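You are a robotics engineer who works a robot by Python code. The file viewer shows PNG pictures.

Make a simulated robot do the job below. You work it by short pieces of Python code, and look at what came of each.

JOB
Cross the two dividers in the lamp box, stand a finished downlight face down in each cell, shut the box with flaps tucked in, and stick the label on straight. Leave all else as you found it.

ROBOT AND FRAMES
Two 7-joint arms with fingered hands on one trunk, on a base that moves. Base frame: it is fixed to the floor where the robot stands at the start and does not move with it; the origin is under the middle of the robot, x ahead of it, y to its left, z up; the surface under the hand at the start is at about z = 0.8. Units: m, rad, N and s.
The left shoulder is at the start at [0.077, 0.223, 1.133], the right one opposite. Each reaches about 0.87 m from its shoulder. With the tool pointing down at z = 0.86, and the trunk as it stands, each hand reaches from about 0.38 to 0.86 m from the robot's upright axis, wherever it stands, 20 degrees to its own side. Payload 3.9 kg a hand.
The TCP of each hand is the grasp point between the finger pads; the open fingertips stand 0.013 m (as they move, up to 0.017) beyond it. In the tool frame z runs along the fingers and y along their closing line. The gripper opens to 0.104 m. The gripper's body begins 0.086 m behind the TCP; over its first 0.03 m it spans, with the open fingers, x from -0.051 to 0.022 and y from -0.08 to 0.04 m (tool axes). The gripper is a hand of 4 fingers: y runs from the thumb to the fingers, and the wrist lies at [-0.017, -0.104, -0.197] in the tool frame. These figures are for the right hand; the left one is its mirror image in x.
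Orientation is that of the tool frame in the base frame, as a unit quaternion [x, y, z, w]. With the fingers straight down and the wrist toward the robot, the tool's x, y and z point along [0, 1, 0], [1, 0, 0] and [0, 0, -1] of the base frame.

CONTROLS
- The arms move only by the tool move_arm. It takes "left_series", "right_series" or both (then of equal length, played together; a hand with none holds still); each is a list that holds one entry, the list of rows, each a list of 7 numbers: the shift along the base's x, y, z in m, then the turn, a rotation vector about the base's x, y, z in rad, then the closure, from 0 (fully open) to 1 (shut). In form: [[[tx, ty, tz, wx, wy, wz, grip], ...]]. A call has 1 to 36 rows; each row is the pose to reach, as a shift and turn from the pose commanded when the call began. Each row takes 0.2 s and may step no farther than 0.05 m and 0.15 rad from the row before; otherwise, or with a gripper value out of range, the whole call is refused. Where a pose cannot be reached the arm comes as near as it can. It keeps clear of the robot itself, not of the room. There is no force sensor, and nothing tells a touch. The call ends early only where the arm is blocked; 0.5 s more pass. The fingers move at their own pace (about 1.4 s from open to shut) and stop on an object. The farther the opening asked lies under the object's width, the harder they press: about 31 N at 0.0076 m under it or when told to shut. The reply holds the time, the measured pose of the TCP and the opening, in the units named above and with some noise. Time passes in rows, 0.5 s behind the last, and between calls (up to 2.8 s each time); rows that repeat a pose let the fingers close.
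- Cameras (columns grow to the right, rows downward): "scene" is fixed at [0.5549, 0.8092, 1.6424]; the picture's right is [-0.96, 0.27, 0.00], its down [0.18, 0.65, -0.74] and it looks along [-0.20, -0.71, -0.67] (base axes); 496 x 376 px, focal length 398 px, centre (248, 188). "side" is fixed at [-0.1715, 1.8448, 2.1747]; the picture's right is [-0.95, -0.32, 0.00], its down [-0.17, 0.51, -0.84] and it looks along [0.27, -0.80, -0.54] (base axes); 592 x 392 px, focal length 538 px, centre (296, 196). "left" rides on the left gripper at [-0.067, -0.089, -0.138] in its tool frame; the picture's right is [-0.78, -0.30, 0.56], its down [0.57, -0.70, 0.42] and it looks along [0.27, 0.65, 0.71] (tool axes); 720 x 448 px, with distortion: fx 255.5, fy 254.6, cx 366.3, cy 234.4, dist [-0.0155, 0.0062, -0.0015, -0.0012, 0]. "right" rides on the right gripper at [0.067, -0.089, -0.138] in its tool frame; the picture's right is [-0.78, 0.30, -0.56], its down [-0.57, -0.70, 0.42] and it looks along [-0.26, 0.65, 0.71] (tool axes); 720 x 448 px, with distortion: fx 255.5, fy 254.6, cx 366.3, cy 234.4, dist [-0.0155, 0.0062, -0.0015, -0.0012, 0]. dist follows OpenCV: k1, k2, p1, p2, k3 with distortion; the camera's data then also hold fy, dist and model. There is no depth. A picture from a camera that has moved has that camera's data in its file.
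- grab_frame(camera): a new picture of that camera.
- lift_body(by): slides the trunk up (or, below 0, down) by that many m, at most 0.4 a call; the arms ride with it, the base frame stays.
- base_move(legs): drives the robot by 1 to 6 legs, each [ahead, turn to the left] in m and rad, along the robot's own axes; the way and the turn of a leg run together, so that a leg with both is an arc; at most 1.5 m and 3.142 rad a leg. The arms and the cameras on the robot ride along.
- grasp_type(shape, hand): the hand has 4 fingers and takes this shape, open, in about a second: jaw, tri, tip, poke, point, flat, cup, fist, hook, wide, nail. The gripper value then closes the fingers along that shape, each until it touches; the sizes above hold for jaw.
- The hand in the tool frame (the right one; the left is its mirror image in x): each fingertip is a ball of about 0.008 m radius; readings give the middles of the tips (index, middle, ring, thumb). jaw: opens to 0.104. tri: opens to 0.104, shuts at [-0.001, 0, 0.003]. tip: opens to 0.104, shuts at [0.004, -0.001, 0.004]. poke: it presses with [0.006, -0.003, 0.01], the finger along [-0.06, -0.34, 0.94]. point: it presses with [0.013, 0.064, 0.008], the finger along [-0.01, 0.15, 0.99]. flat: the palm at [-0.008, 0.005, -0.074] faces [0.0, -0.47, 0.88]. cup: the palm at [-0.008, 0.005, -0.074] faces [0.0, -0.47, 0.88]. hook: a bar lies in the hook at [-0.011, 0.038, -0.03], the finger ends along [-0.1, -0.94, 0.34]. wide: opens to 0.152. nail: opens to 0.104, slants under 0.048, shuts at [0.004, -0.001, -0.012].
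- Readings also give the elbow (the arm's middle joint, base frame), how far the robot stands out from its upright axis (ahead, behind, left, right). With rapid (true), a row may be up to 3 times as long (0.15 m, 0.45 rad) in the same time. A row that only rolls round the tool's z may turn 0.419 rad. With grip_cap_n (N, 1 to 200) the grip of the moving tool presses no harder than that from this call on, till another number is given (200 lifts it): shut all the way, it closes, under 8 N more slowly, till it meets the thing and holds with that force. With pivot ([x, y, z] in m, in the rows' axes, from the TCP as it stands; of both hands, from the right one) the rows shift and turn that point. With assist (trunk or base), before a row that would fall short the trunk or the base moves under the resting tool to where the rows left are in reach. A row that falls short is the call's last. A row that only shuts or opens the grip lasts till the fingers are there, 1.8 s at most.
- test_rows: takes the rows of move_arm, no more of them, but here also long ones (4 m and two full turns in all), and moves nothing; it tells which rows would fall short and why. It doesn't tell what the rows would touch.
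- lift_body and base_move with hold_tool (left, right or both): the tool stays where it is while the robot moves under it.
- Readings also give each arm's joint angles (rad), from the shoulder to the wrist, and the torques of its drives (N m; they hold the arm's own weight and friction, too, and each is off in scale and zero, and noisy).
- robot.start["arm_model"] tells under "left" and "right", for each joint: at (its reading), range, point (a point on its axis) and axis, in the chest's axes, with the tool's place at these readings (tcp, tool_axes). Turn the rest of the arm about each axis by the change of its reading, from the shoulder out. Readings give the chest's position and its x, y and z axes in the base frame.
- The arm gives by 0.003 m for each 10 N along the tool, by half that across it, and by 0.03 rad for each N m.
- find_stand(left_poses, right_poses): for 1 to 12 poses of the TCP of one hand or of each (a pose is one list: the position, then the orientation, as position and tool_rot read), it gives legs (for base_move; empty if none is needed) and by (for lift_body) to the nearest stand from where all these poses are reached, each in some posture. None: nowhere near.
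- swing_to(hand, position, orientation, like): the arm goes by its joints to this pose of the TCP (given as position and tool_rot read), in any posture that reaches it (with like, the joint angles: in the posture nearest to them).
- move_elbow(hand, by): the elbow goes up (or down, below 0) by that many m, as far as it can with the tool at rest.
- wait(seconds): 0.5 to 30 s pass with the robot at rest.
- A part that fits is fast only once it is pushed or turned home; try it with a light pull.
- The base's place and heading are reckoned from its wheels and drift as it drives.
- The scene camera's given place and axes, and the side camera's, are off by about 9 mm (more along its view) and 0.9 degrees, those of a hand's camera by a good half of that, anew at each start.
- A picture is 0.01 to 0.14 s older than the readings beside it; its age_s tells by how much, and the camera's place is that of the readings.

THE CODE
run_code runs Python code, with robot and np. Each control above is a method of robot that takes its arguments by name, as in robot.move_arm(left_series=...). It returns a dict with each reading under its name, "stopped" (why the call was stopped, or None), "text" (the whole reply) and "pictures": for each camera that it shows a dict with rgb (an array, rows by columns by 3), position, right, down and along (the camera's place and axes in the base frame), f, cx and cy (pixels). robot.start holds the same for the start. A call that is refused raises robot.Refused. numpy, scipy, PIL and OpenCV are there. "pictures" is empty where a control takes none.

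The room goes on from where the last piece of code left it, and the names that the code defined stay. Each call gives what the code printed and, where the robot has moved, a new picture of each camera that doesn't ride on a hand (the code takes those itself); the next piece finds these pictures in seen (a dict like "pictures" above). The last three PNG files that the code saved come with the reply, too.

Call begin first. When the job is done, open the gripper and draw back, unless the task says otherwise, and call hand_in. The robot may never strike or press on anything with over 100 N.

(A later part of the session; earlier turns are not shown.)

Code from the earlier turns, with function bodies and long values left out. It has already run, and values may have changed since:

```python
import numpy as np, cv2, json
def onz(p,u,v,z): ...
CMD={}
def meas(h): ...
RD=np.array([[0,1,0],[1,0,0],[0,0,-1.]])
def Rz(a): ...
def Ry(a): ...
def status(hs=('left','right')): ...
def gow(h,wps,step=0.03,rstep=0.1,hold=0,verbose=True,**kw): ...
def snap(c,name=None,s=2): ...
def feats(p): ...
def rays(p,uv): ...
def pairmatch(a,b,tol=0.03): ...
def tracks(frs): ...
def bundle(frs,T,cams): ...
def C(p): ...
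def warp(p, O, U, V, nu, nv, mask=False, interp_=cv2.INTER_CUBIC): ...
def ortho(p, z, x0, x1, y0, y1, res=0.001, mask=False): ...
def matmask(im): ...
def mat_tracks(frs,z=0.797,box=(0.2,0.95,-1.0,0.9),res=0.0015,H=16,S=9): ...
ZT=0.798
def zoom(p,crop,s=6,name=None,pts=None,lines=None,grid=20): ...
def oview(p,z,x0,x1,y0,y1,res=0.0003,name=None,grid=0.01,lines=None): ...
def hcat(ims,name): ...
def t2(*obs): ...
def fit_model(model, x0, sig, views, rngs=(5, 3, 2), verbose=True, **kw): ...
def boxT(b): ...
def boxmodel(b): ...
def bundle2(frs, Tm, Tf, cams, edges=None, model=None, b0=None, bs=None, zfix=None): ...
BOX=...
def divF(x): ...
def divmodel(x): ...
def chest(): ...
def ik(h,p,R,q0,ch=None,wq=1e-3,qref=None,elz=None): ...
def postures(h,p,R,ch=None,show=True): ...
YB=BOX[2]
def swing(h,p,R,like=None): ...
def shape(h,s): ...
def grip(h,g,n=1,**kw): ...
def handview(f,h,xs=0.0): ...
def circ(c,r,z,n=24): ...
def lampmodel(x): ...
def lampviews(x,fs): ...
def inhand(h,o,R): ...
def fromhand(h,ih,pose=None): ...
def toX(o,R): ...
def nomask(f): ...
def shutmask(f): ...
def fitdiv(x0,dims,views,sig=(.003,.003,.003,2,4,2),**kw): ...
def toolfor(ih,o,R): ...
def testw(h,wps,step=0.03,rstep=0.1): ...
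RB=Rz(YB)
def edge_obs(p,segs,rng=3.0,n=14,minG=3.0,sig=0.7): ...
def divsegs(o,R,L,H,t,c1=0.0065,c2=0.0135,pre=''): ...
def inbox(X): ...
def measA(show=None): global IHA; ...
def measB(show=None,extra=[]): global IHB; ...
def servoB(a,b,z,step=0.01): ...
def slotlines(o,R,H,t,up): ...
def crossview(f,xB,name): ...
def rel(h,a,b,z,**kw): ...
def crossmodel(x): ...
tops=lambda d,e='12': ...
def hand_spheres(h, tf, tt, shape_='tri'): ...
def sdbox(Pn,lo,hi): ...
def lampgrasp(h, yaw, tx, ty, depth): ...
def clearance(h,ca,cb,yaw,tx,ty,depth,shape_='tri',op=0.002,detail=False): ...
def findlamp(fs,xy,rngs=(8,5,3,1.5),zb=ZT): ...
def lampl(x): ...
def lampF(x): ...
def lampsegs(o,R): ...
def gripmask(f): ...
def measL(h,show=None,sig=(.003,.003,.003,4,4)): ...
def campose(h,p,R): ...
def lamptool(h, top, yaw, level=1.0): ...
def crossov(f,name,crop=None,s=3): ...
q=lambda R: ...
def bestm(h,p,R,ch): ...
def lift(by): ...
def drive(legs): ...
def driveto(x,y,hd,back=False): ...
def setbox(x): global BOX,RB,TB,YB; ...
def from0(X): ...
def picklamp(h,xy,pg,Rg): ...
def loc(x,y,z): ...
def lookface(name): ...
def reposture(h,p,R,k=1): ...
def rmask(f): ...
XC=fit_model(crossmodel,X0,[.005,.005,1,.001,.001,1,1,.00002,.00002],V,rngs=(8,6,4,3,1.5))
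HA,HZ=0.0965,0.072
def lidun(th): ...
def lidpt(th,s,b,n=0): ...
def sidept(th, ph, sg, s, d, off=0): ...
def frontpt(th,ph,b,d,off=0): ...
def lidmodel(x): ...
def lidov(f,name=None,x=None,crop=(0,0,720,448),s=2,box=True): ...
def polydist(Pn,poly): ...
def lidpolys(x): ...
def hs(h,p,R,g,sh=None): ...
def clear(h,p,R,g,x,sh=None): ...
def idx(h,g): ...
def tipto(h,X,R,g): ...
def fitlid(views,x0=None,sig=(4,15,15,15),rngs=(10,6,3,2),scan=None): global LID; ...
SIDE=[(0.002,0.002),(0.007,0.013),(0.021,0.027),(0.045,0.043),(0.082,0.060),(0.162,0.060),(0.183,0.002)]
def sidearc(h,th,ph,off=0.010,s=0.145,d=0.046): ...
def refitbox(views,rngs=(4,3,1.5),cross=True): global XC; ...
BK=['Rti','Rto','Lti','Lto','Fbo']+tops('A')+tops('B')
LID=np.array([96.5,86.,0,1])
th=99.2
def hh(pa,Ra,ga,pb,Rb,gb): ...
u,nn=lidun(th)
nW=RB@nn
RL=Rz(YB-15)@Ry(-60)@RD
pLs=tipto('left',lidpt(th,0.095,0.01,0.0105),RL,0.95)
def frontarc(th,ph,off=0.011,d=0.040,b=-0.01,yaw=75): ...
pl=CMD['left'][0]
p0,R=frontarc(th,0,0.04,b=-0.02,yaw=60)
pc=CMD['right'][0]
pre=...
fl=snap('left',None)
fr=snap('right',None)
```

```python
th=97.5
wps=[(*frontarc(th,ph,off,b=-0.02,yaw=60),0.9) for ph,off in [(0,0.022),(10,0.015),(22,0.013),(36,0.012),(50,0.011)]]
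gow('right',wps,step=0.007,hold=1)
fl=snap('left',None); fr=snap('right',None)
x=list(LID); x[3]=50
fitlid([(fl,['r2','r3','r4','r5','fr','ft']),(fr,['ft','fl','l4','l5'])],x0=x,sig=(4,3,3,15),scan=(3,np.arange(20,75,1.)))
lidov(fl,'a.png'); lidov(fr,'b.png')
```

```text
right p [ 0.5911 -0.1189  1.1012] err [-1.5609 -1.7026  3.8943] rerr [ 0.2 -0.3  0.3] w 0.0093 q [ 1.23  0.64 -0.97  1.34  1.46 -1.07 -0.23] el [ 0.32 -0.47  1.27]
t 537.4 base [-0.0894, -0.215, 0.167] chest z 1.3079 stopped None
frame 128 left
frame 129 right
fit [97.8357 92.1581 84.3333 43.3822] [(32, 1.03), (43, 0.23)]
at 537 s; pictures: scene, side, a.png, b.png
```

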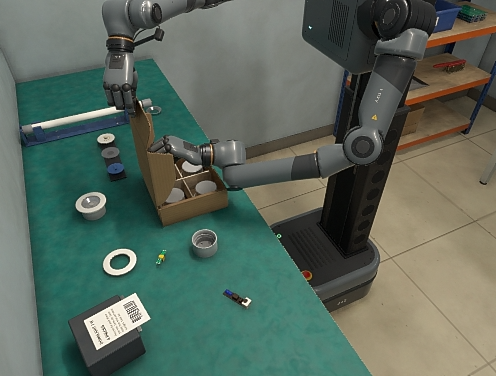

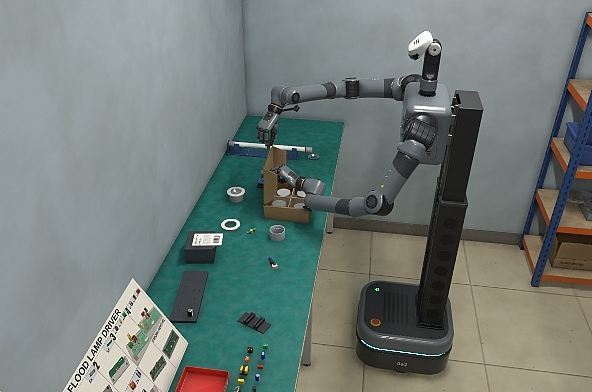

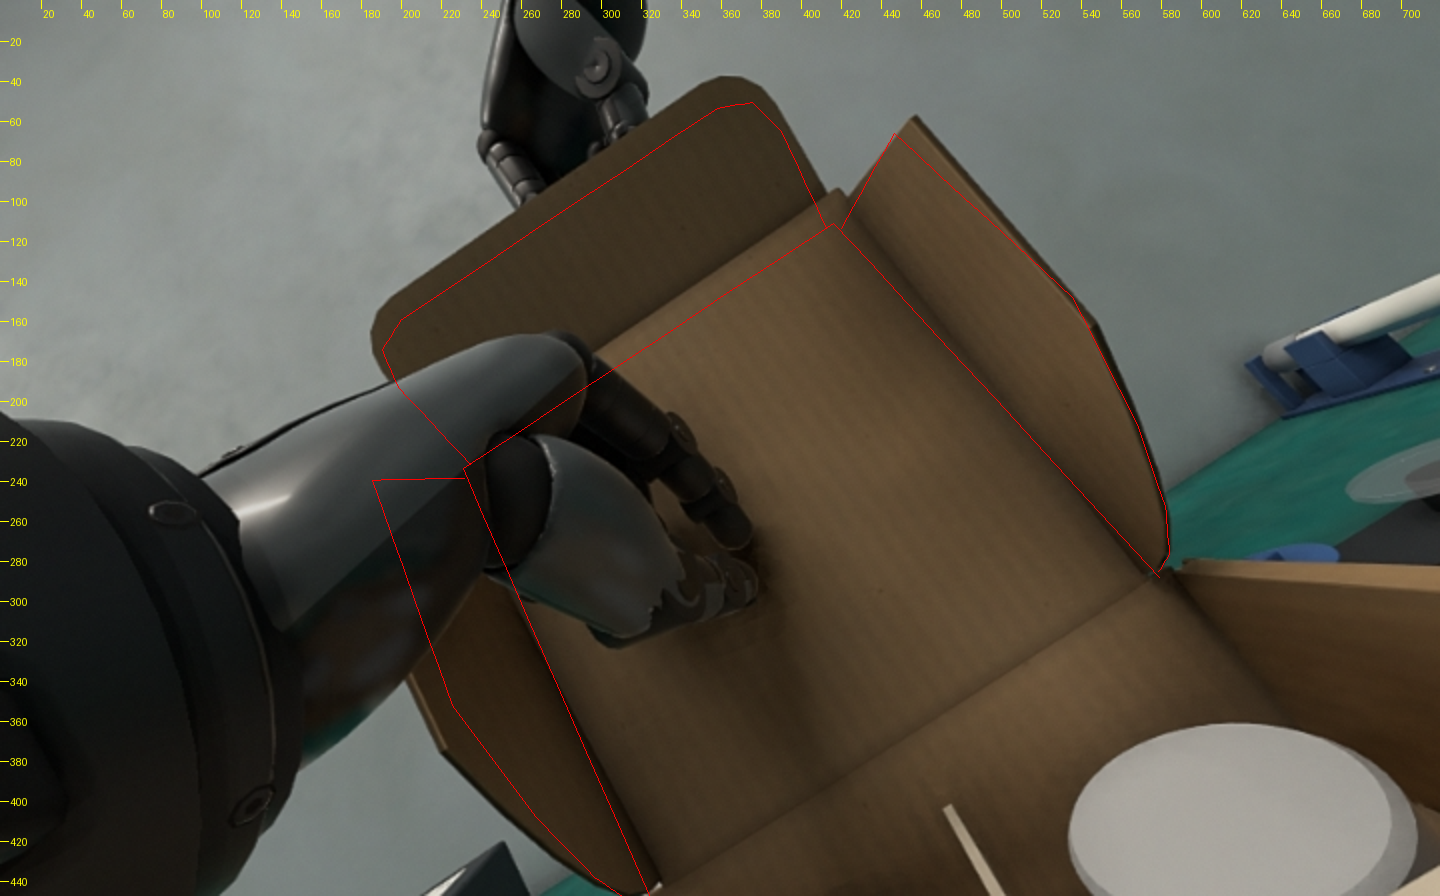

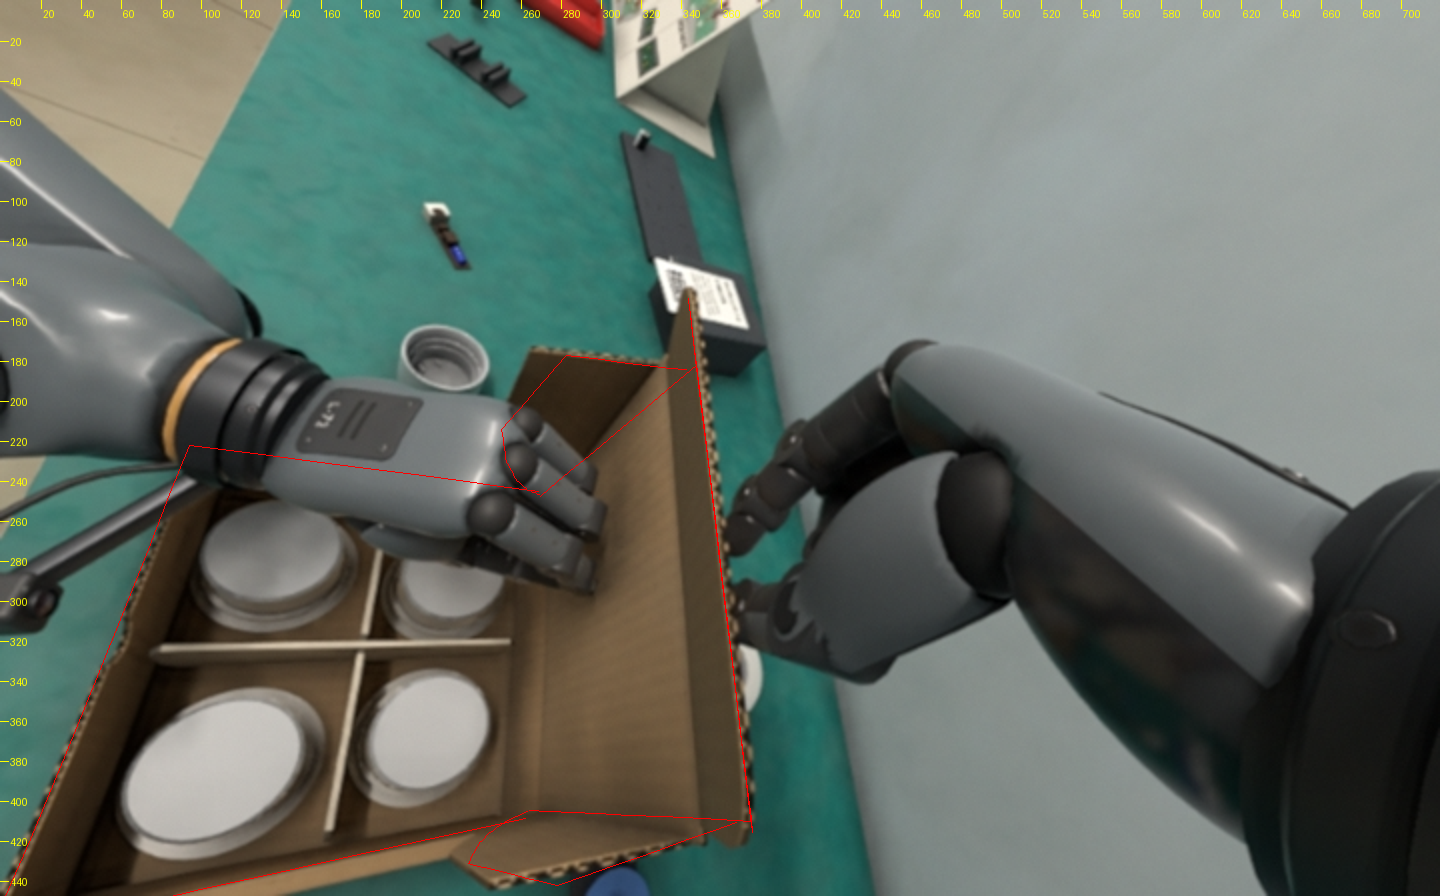

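```python
print(BK, BOX)
B=boxmodel(BOX)
zoom(fr,(0,150,400,448),3,'a.png',lines=list(B.values())+list(crossmodel(XC).values()))
zoom(fl,(400,250,720,448),4,'b.png',lines=list(B.values())+list(crossmodel(XC).values()))
```

```text
['Rti', 'Rto', 'Lti', 'Lto', 'Fbo', 'Antop1', 'Antop2', 'Aftop1', 'Aftop2', 'Bntop1', 'Bntop2', 'Bftop1', 'Bftop2'] [ 0.4847 -0.1142 10.1556  0.1898  0.2121  0.0717  0.0085  0.0031  0.0018]
at 537 s; pictures: a.png, b.png
```

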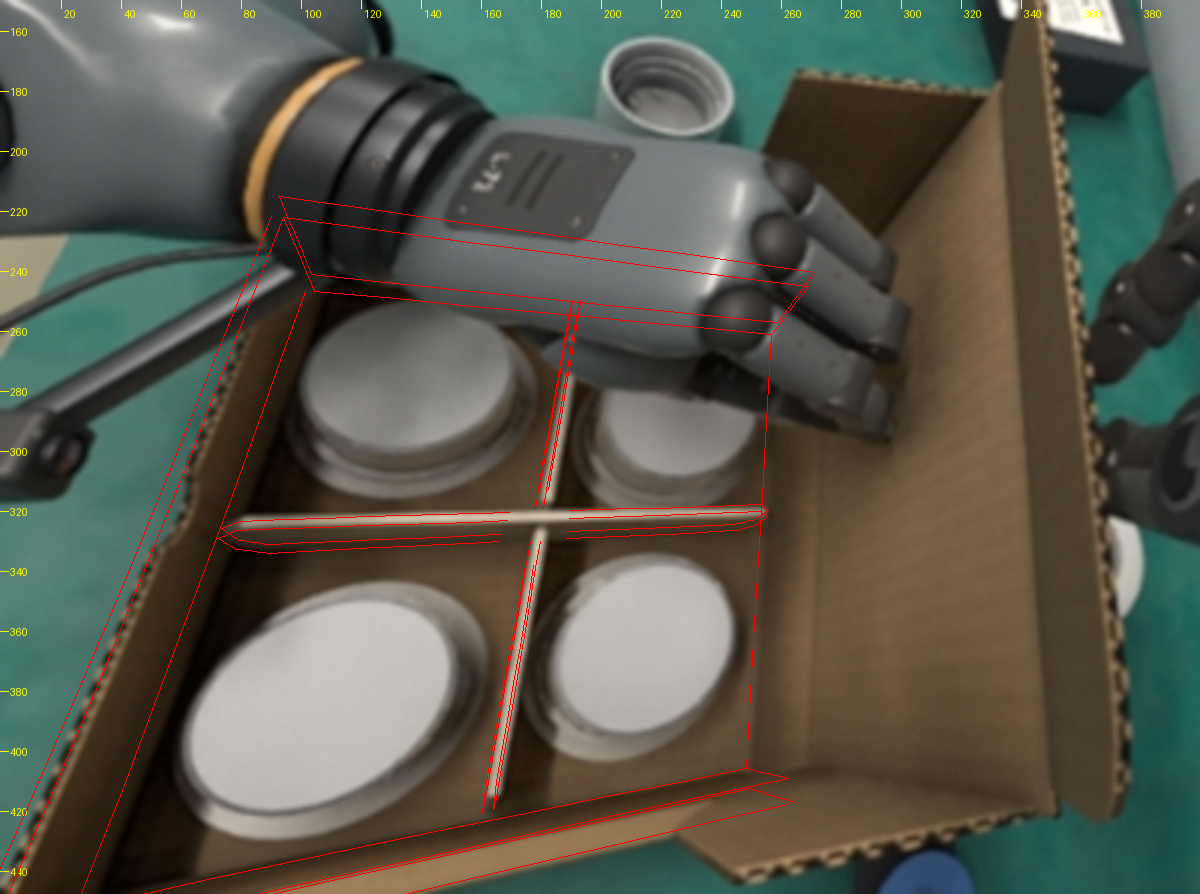

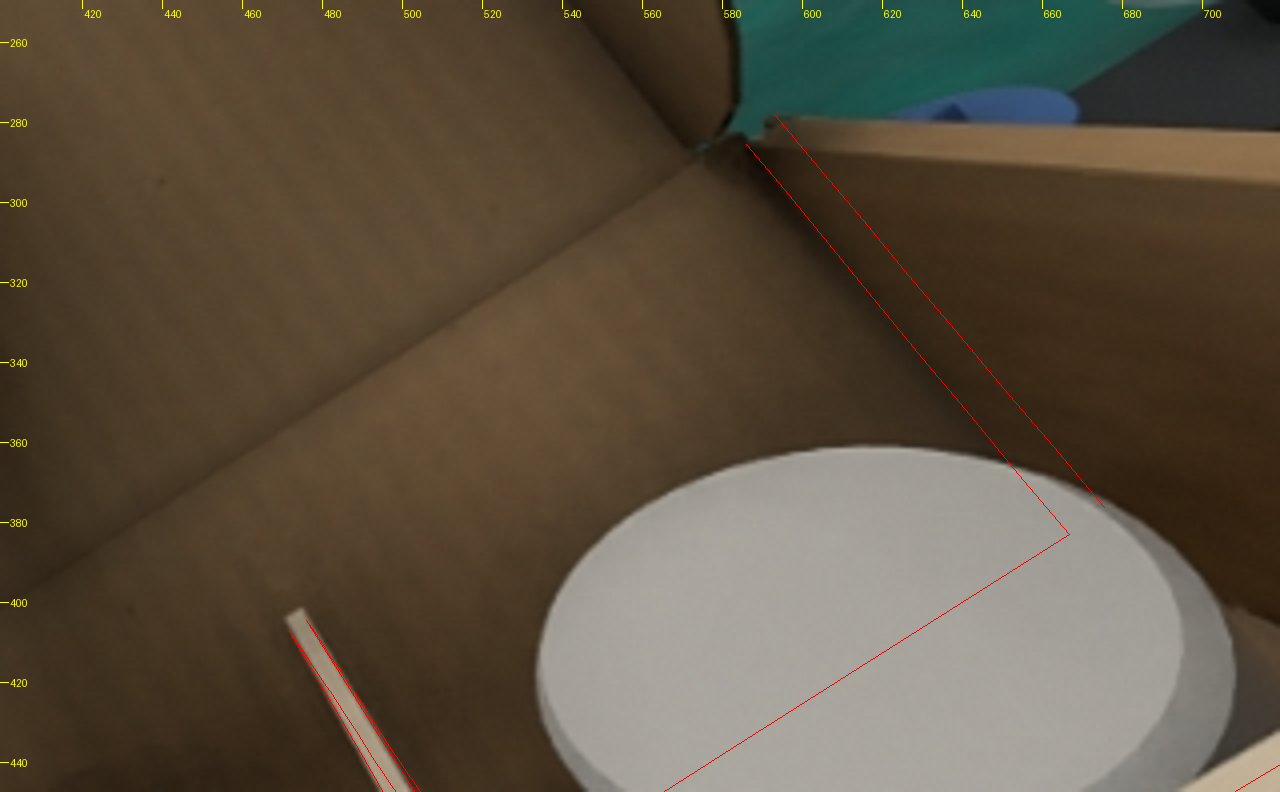

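```python
def scan2(views,x0,ks,vs):
    best=(-1,None)
    for a in vs[0]:
        for b in vs[1]:
            y=np.array(x0,float); y[ks[0]]=a; y[ks[1]]=b; M=lidmodel(y); s=0
            for f,kk in views: s+=sum(min(o[4],25) for o in edge_obs(f,[(q,M[q]) for q in kk],2.0,n=5))
            if s>best[0]: best=(s,y)
    return best[1]
V=[(fl,['r2','r3','r4','r5','fr','ft','fkr','fmr']),(fr,['ft','l4','l5'])]
x=scan2(V,[95,86,88.7,40],(0,3),(np.arange(88,99,1.),np.arange(25,60,3.)))
print(x)
fitlid(V,x0=x,sig=(4,3,3,15),rngs=(4,3,2))
lidov(fl,'a.png'); lidov(fr,'b.png'); status()
```

```text
[93.  86.  88.7 28. ]
fit [92.581  93.942  88.2548 26.1722] [(77, 0.86), (39, 0.57)]
left p [ 0.5691 -0.0794  0.9588] err [-5.5108 -1.3636  0.5232] rerr [ 0.2 -0.2 -0.3] w 0.007 q [ 0.35  0.38 -0.7   1.21 -1.96 -0.52  2.52] el [0.06 0.12 1.05]
right p [ 0.5911 -0.1189  1.1012] err [-1.5609 -1.7026  3.8943] rerr [ 0.2 -0.3  0.3] w 0.0093 q [ 1.23  0.64 -0.97  1.34  1.46 -1.07 -0.23] el [ 0.32 -0.47  1.27]
t 537.4 base [-0.0894, -0.215, 0.167] chest z 1.3079 stopped None
at 537 s; pictures: a.png, b.png
```

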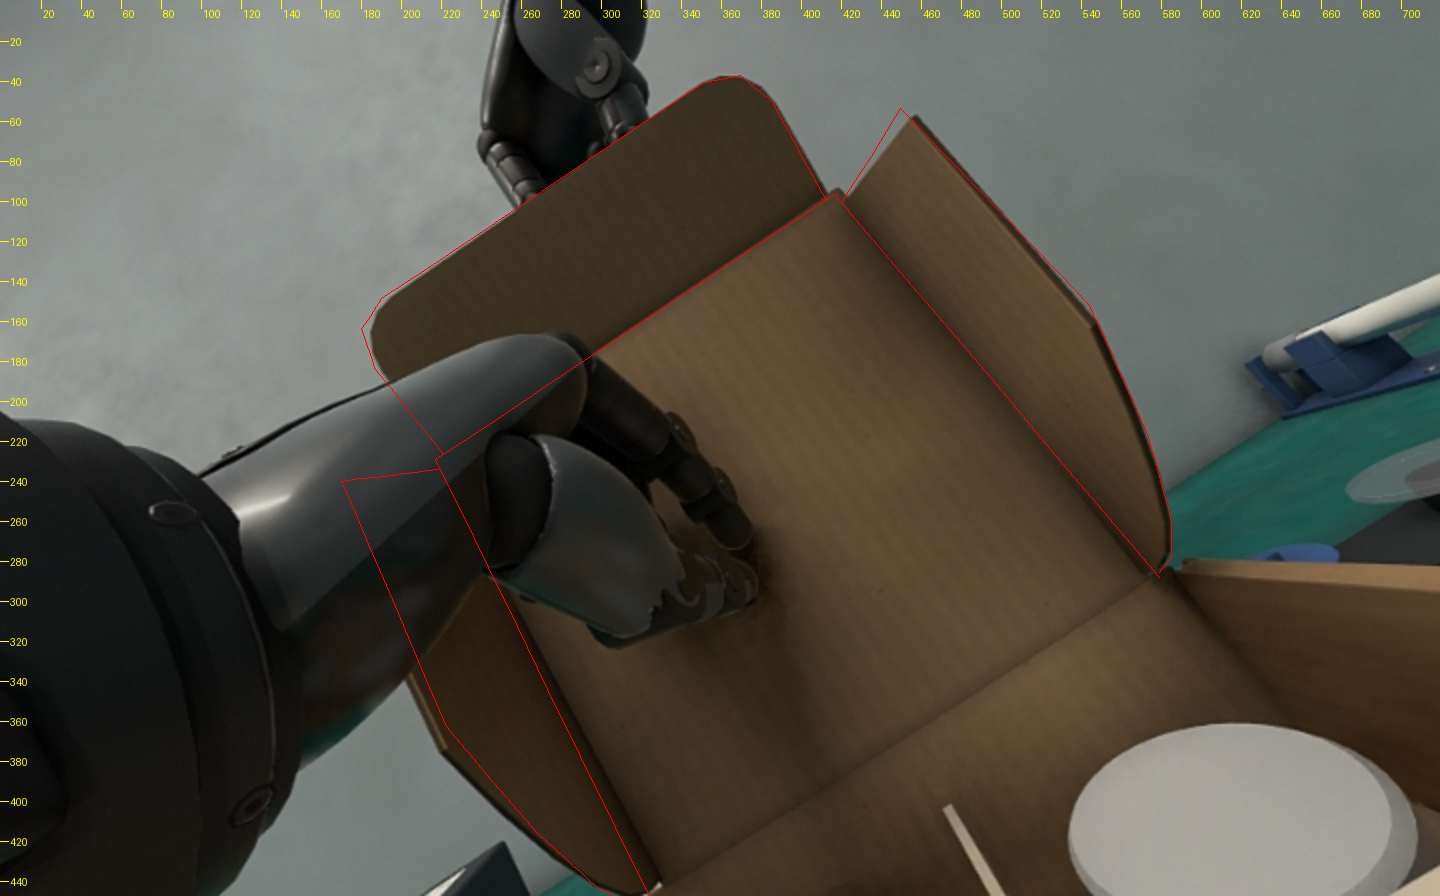

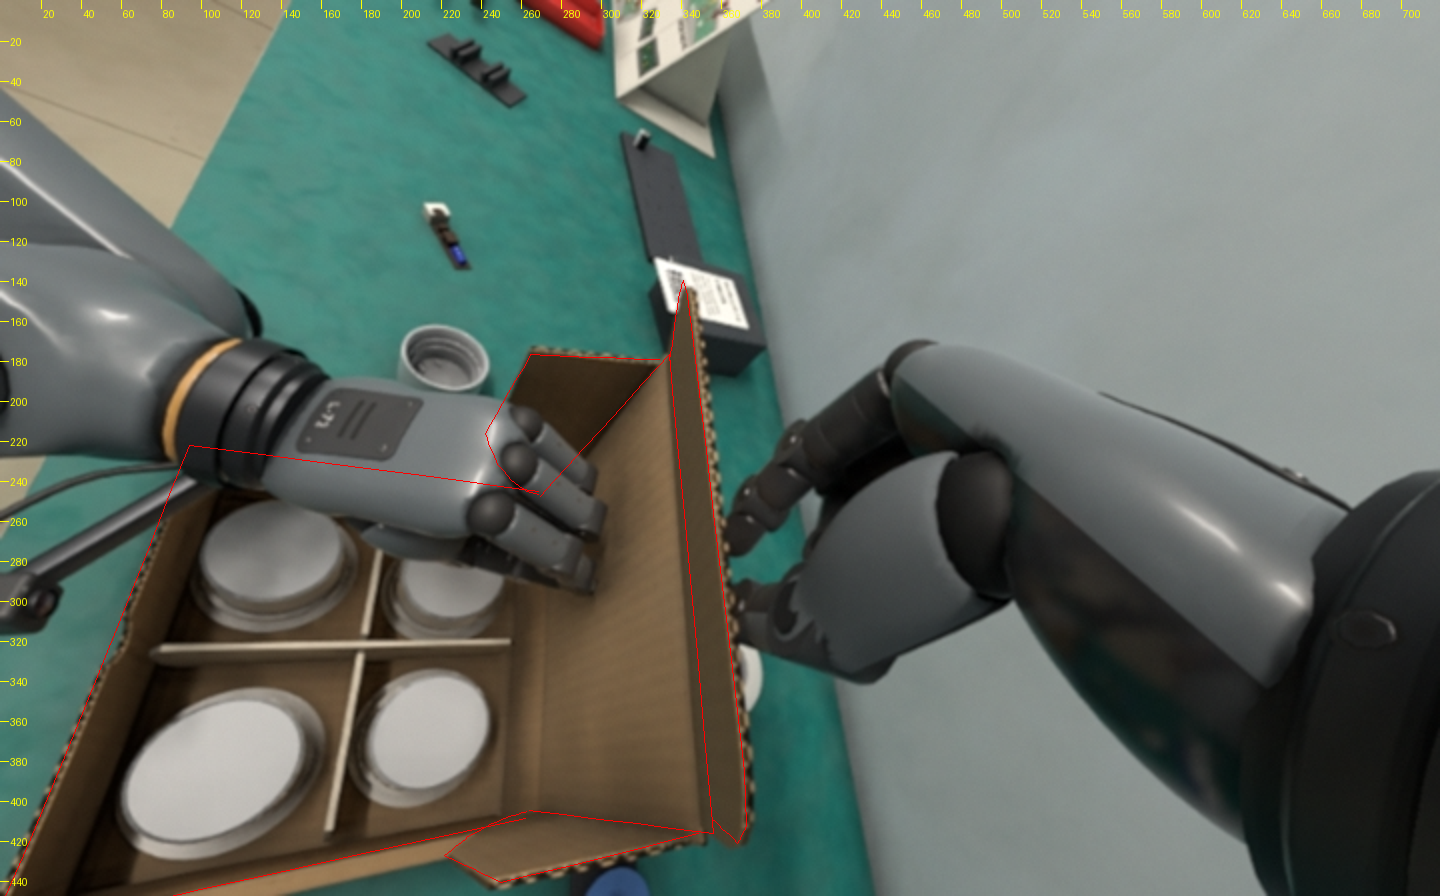

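```python
def inflap(X,x=None):
    x=LID if x is None else x; u,nn=lidun(x[0]); q=inbox(X)-np.array([HA,0,HZ]); s=q@u-0.189; n=q@nn; p=np.radians(x[3])
    return np.array([q[1],s*np.cos(p)+n*np.sin(p),s*np.sin(p)-n*np.cos(p)])
pm,Rm=meas('right')[:2]
print('b,d,off',inflap(pm+Rm@np.array([0.004,0,0.003])))
wps=[(*frontarc(t,ph,off,d=0.040,b=-0.02,yaw=60),0.9) for t,ph,off in [(92.6,36,0.011),(93,48,0.011),(93.5,60,0.011)]]
print([np.round(w[0]-CMD['right'][0],4) for w in wps])
gow('right',wps,step=0.005,hold=1)
fl=snap('left',None); fr=snap('right',None)
V=[(fl,['r2','r3','r4','r5','fr','ft','fkr','fmr']),(fr,['l4','l5'])]
x=scan2(V,[95,92,88.7,40],(0,3),(np.arange(88,99,1.),np.arange(35,75,3.)))
fitlid(V,x0=x,sig=(4,3,3,15),rngs=(4,3,2))
lidov(fl,'a.png'); lidov(fr,'b.png'); status()
```

```text
b,d,off [-0.0214  0.0379  0.0116]
[array([-0.0099, -0.0018,  0.0039]), array([-0.0161, -0.0029,  0.0005]), array([-0.0212, -0.0038, -0.0044])]
right p [ 0.5694 -0.1216  1.0975] err [-2.096  -0.6113  4.6023] rerr [ 0.3 -0.4  0.1] w 0.0107 q [ 1.18  0.7  -0.97  1.47  1.42 -1.06 -0.16] el [ 0.32 -0.49  1.26]
t 539.1 base [-0.0894, -0.215, 0.167] chest z 1.308 stopped None
frame 130 left
frame 131 right
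fit [ 88.5706 100.2147  89.2969  42.8778] [(59, 1.0), (21, 1.01)]
left p [ 0.5695 -0.0797  0.9582] err [-5.1108 -1.6636 -0.0768] rerr [ 0.2  0.1 -0.3] w 0.0043 q [ 0.35  0.38 -0.7   1.2  -1.96 -0.52  2.52] el [0.06 0.11 1.06]
right p [ 0.5694 -0.1216  1.0975] err [-2.096  -0.6113  4.6023] rerr [ 0.3 -0.4  0.1] w 0.0107 q [ 1.18  0.7  -0.97  1.47  1.42 -1.06 -0.16] el [ 0.32 -0.49  1.26]
t 539.1 base [-0.0894, -0.215, 0.167] chest z 1.308 stopped None
at 539 s; pictures: scene, side, a.png, b.png
```

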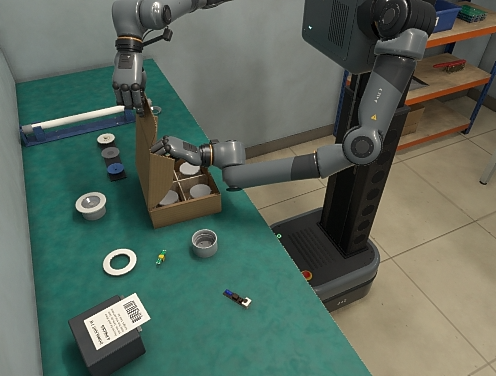

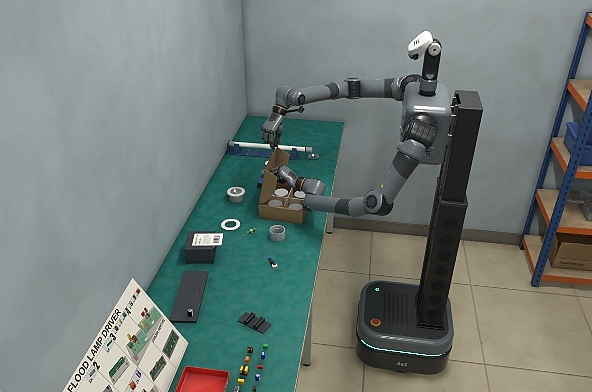

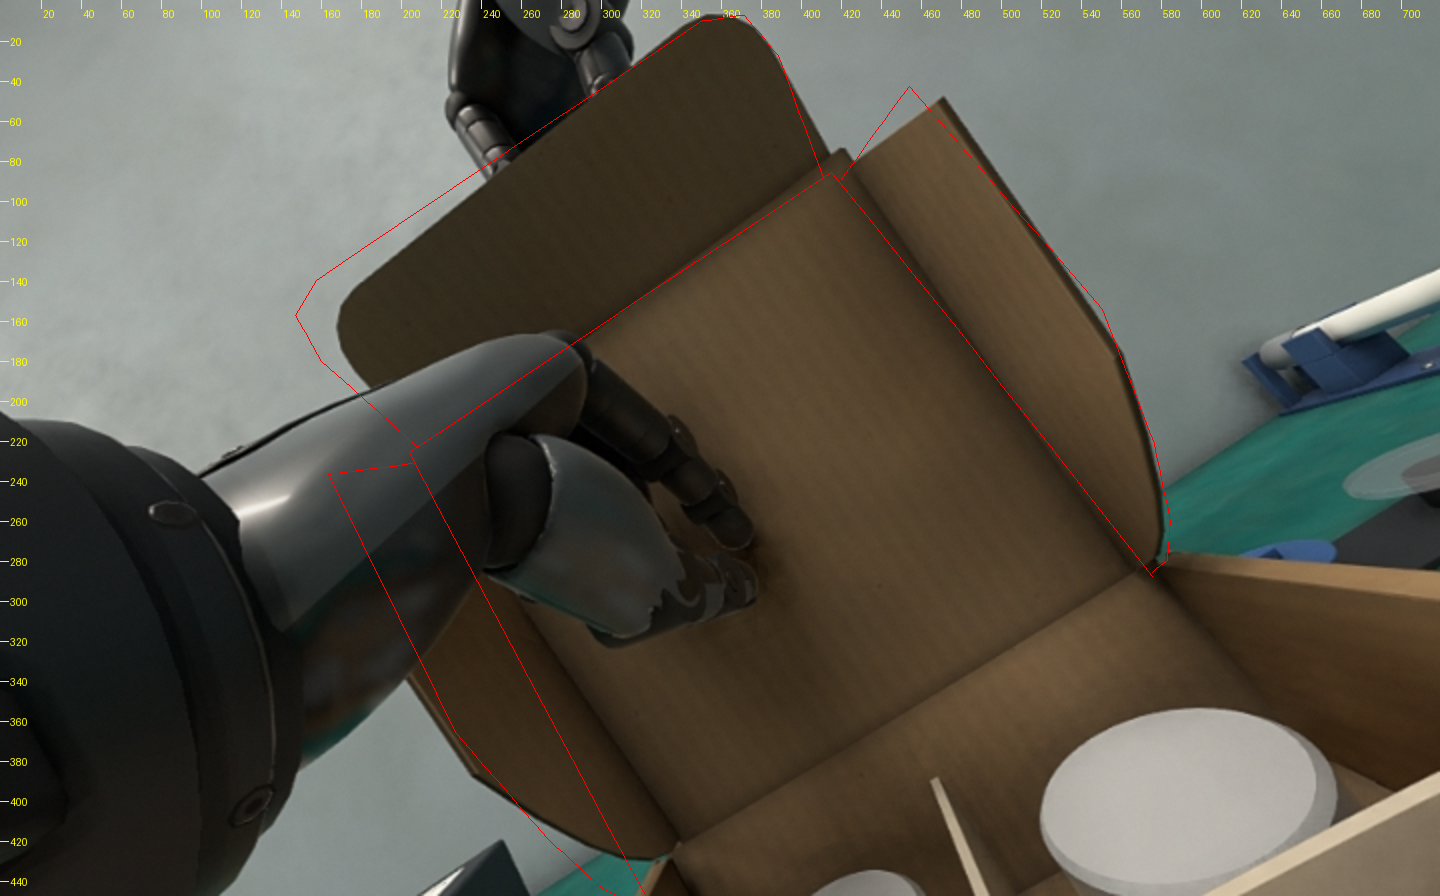

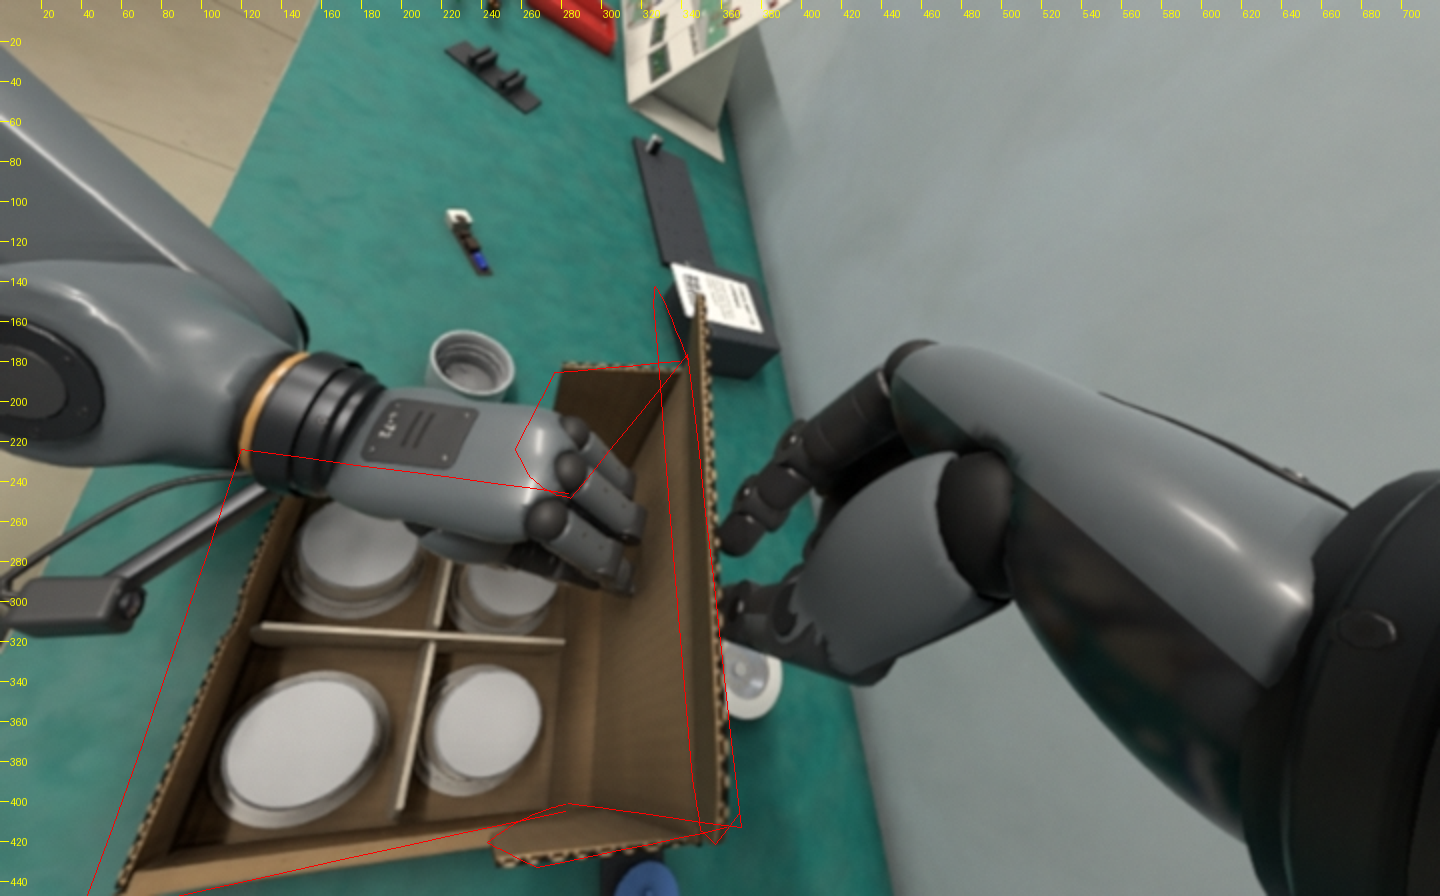

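```python
p,R=CMD['right'][0],CMD['right'][1]
gow('right',[(p+RB@np.array([0.02,0,0.012]),R,0.9),(p+RB@np.array([0.05,0,0.03]),R,0.9),(p+RB@np.array([0.055,0,0.07]),R,0.9)],step=0.008,hold=1)
fl=snap('left',None); fr=snap('right','b.png')
status()
B=boxmodel(BOX)
zoom(fr,(0,150,400,448),3,'a.png',lines=list(B.values())+list(crossmodel(XC).values()))
print(XC)
```

```text
right p [ 0.6245 -0.1105  1.1628] err [-1.1342  0.7909 -0.0977] rerr [ 0.1 -0.   0.3] w 0.0116 q [ 1.38  0.56 -0.92  1.09  1.54 -1.18 -0.33] el [ 0.33 -0.43  1.31]
t 542.3 base [-0.0894, -0.215, 0.167] chest z 1.3069 stopped None
frame 132 left
frame 133 right
left p [ 0.5747 -0.0776  0.9577] err [ 0.0892  0.4364 -0.5768] rerr [ 0.2 -0.  -0. ] w 0.0056 q [ 0.36  0.37 -0.7   1.19 -1.96 -0.52  2.53] el [0.06 0.11 1.05]
right p [ 0.6245 -0.1105  1.1628] err [-1.1342  0.7909 -0.0977] rerr [ 0.1 -0.   0.3] w 0.0116 q [ 1.38  0.56 -0.92  1.09  1.54 -1.18 -0.33] el [ 0.33 -0.43  1.31]
t 542.3 base [-0.0894, -0.215, 0.167] chest z 1.3069 stopped None
[ 0.4847 -0.1142 10.1556  0.0001 -0.0007  0.4532  0.5404  0.0545  0.0545]
at 542 s; pictures: scene, side, b.png, a.png
```

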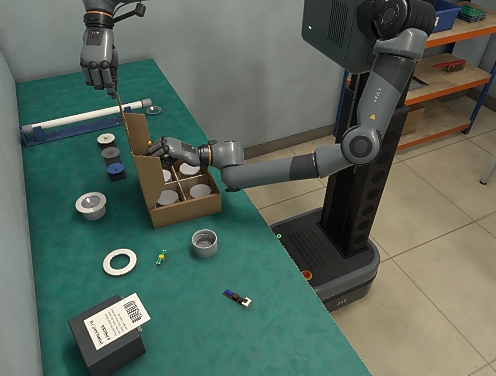

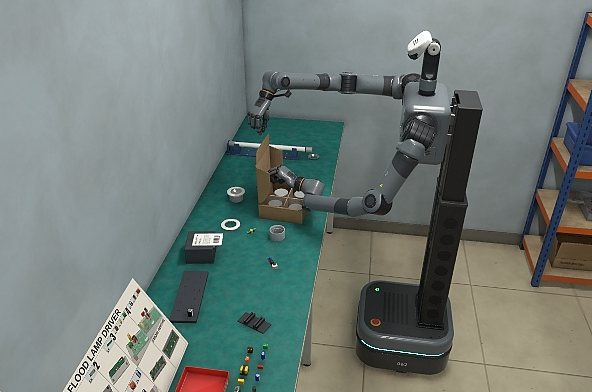

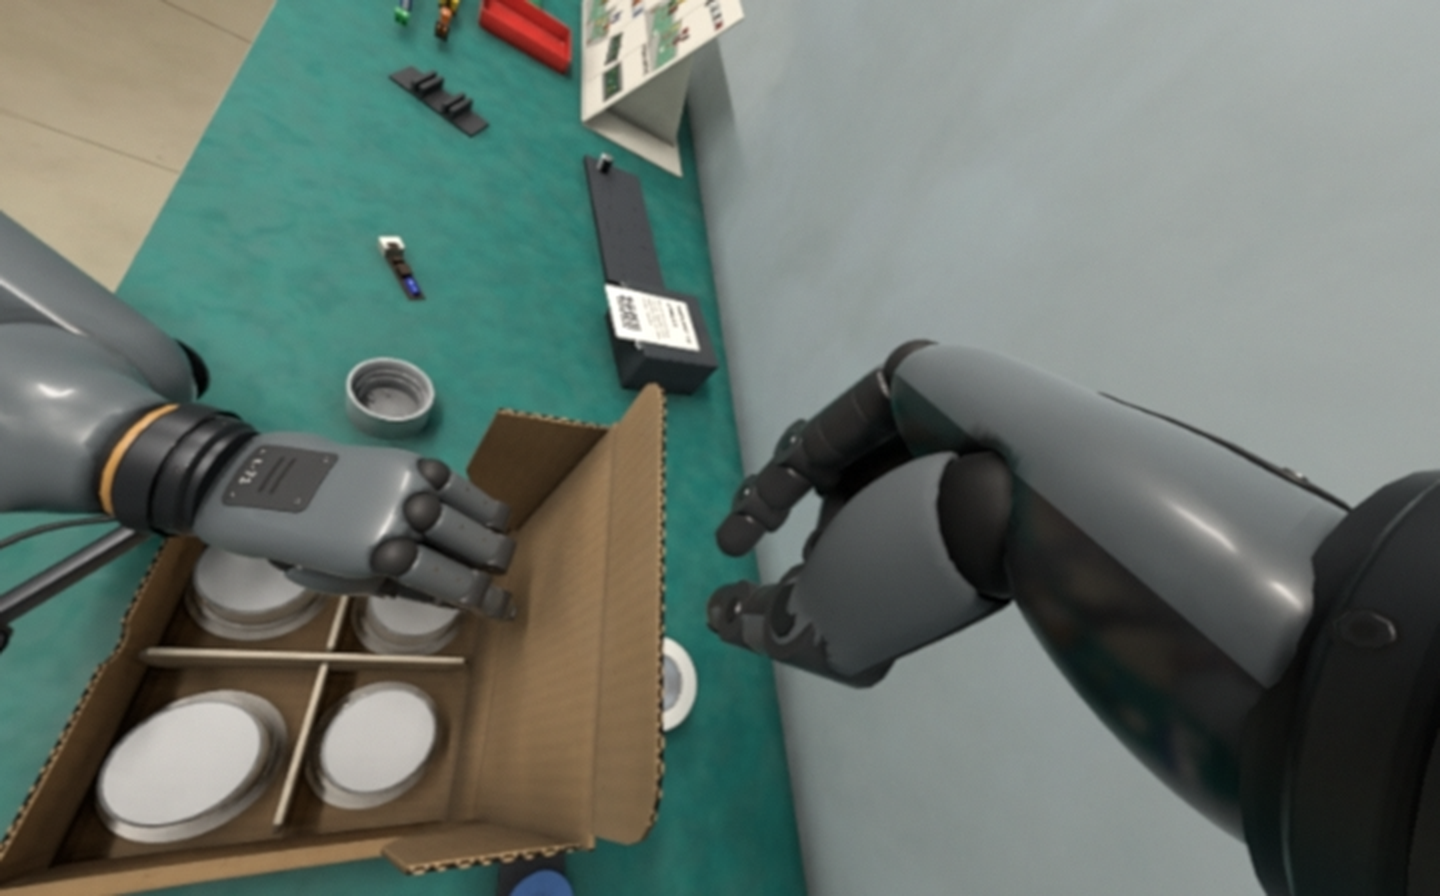

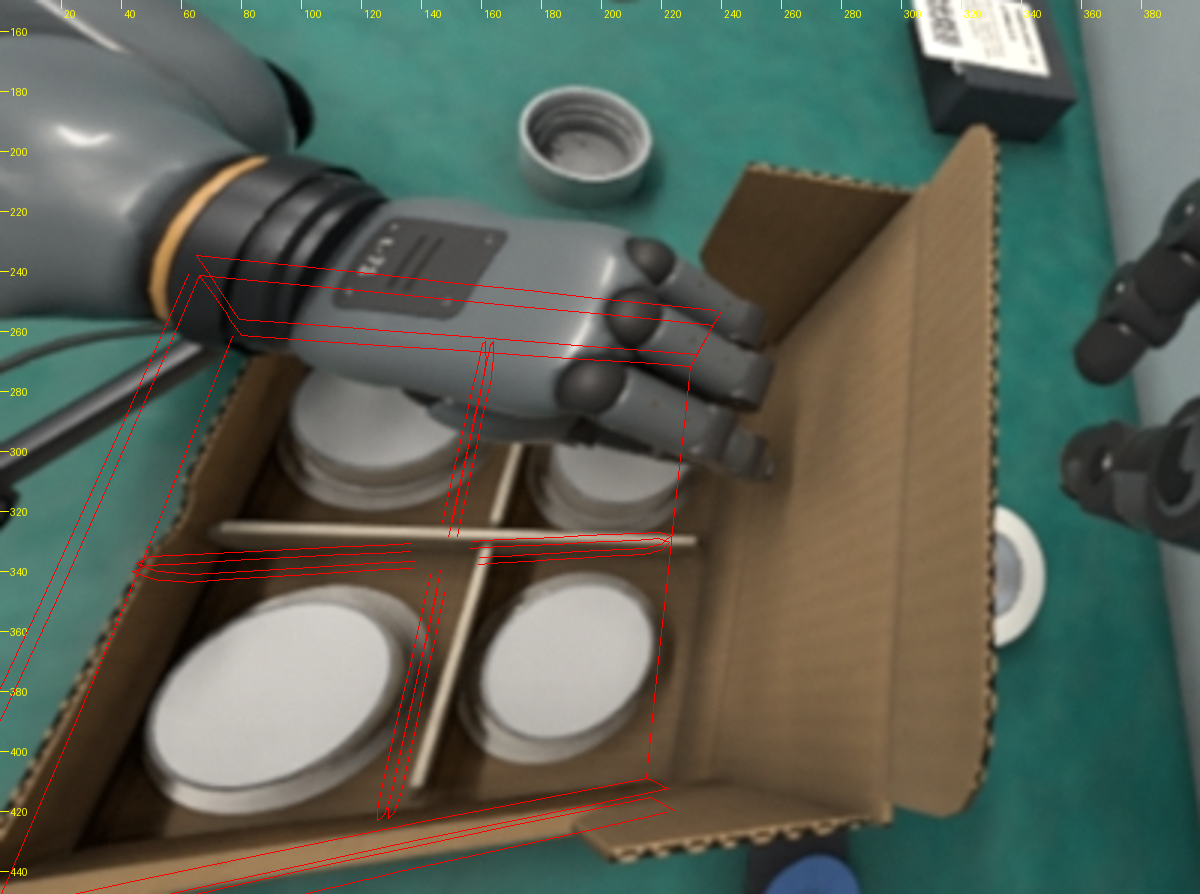

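```python
c=C(fr)
P1=onz(c,70+3,326,ZT+0.0545); P2=onz(c,231,329.5,ZT+0.0545); P3=onz(c,162.5,328,ZT+0.0545)
print(P1,P2,P3,np.degrees(np.arctan2(*(P2-P1)[[1,0]])))
BOX_old=BOX.copy()
XC[:2]=P3[:2]; XC[2]=np.degrees(np.arctan2(*(P2-P1)[[1,0]]))-0.5; setbox(XC)
refitbox([(fr,['Rti','Rto','Fti','Fto','Antop1','Antop2','Aftop1','Aftop2','Bntop1','Bntop2','Bftop1','Bftop2']),(fl,['Rti','Rto'])],rngs=(5,3,2))
print(BOX[:3],BOX_old[:3])
V=[(fl,['r2','r3','r4','r5','fr','ft','fkr','fmr']),(fr,['l4','l5','ft','r5'])]
x=scan2(V,[95,88,88.7,40],(0,3),(np.arange(86,101,1.),np.arange(0,30,3.)))
fitlid(V,x0=x,sig=(4,3,3,15),rngs=(4,3,2))
lidov(fl,'a.png'); zoom(fr,(0,150,400,448),3,'b.png',lines=list(crossmodel(XC).values())+list(lidmodel(LID).values()))
```

```text
[ 0.4168 -0.1173  0.8525] [ 0.5819 -0.0995  0.8525] [ 0.4995 -0.1085  0.8525] 6.126239299355282
fit [ 0.4996 -0.107   5.3727  0.0003 -0.001   0.3929  0.2735  0.0545  0.0545] [(134, 0.31), (9, 0.53)]
[ 0.4996 -0.107   5.3727] [ 0.4847 -0.1142 10.1556]
fit [96.5851 91.3651 89.7634 14.0427] [(79, 0.42), (49, 0.38)]
at 542 s; pictures: a.png, b.png
```

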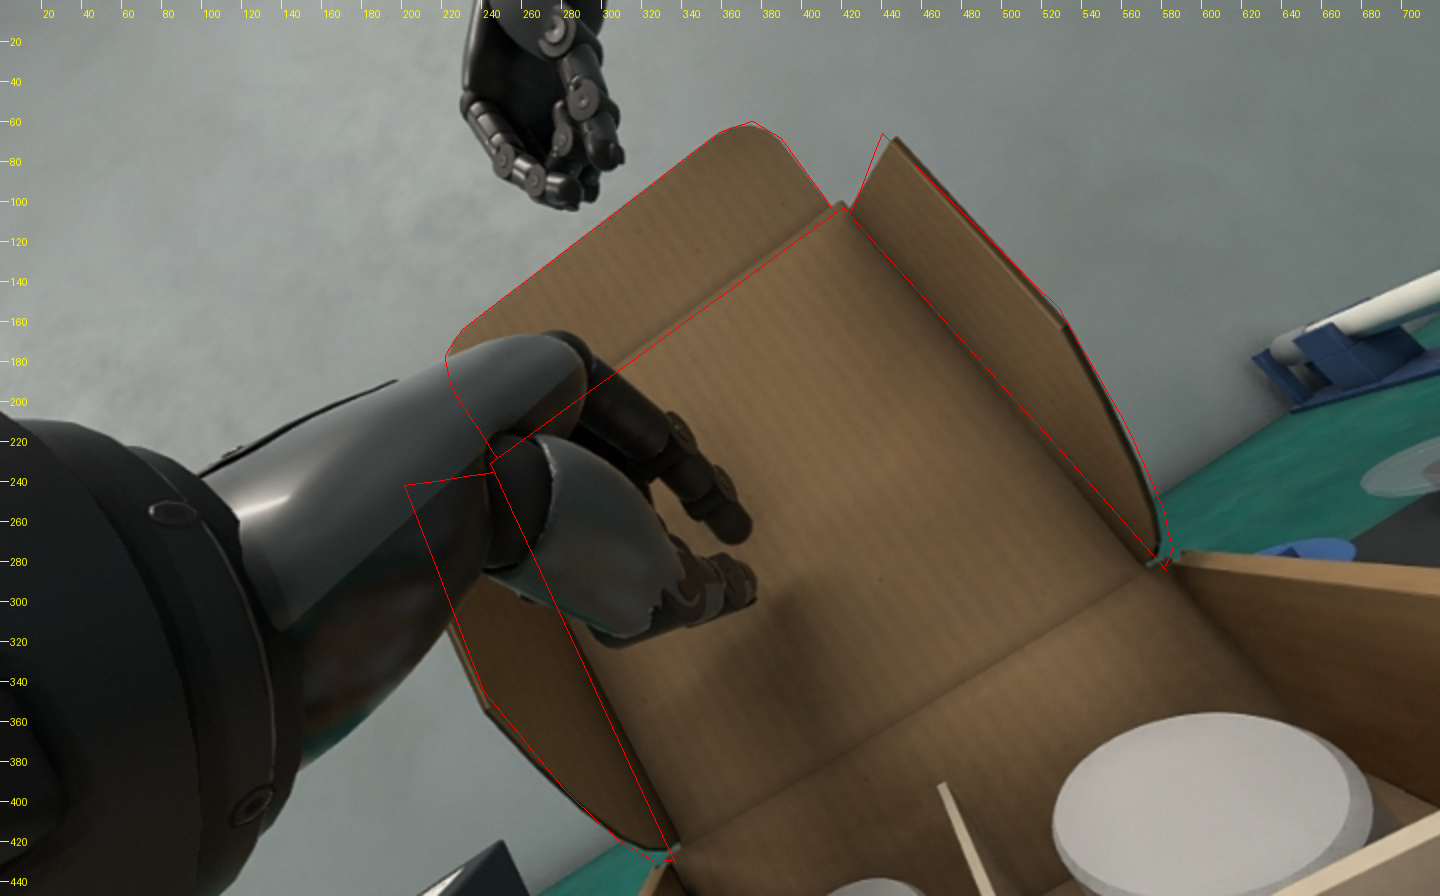

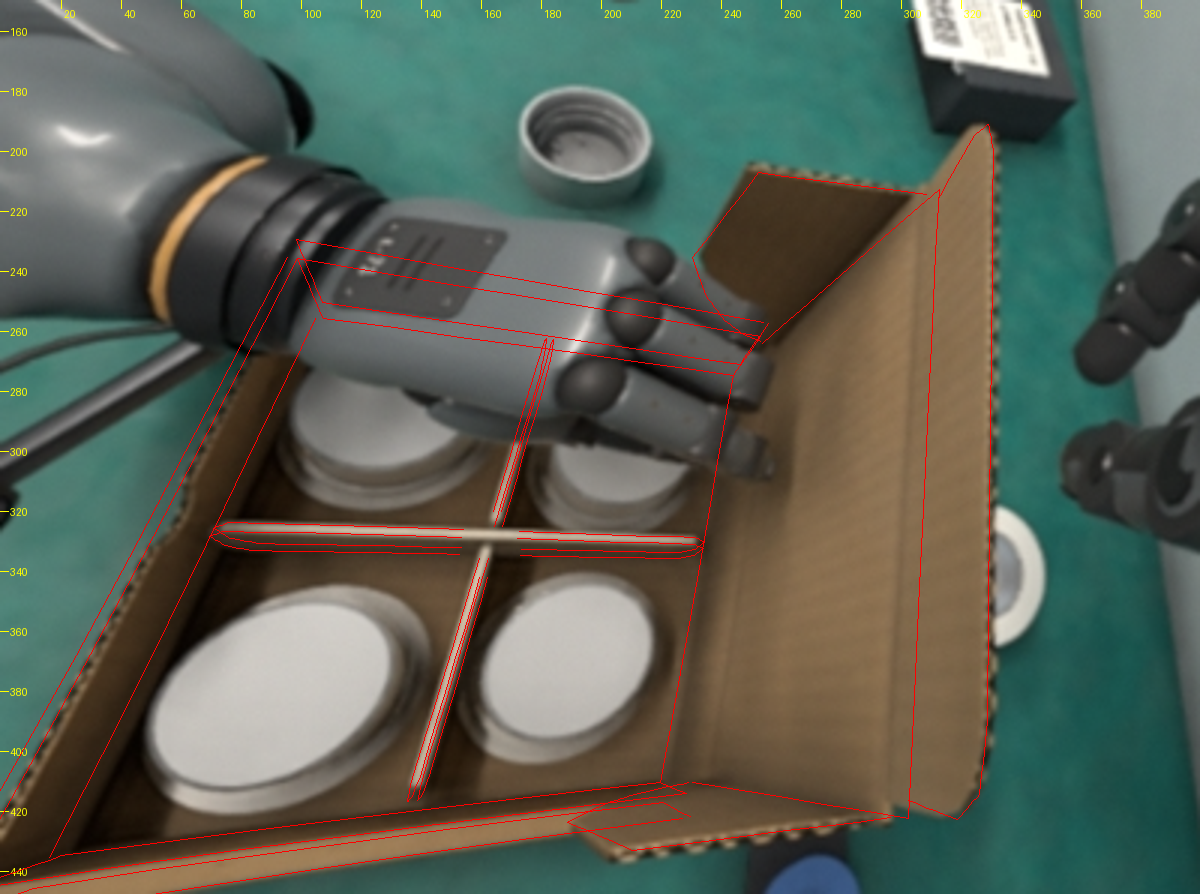

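```python
th=96.5
for pit in (65,72,80):
    R=Rz(YB-12)@Ry(-pit)@RD
    for s in (0.175,0.165,0.15,0.135,0.12):
        p=tipto('left',lidpt(th,s,0.0,0.0105),R,0.95)
        cl=[clear('left',p,R,0.95,[th,91,90,ph]) for ph in (15,45,60,75,90,100)]
        print(pit,s,'lid',cl[0]['lid'],'L',cl[0]['L'],'box',cl[0]['box'],'F',[c['F'] for c in cl])
```

```text
65 0.175 lid 1 L 44 box 105 F [6, 1, -11, -12, -9, -10]
65 0.165 lid 1 L 43 box 95 F [11, 8, -2, -12, -12, -11]
65 0.15 lid 1 L 39 box 81 F [20, 19, 11, 0, -12, -10]
65 0.135 lid 1 L 35 box 66 F [30, 30, 24, 12, -2, -11]
65 0.12 lid 1 L 32 box 52 F [40, 40, 37, 26, 10, 1]
72 0.175 lid 1 L 43 box 77 F [7, 4, -5, -11, -11, -11]
72 0.165 lid 1 L 42 box 67 F [13, 11, 3, -8, -11, -10]
72 0.15 lid 1 L 37 box 52 F [22, 22, 16, 6, -7, -12]
72 0.135 lid 1 L 34 box 38 F [34, 34, 29, 21, 8, -3]
72 0.12 lid 1 L 33 box 24 F [45, 45, 42, 35, 20, 11]
80 0.175 lid 1 L 41 box 45 F [8, 7, 1, -12, -12, -11]
80 0.165 lid 1 L 38 box 35 F [14, 14, 10, -2, -10, -12]
80 0.15 lid 1 L 35 box 21 F [25, 25, 23, 12, 0, -11]
80 0.135 lid 1 L 33 box 6 F [37, 37, 36, 27, 15, 4]
80 0.12 lid 1 L 33 box -9 F [49, 49, 49, 41, 30, 19]
at 542 s; pictures: none, as the robot has not moved
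```

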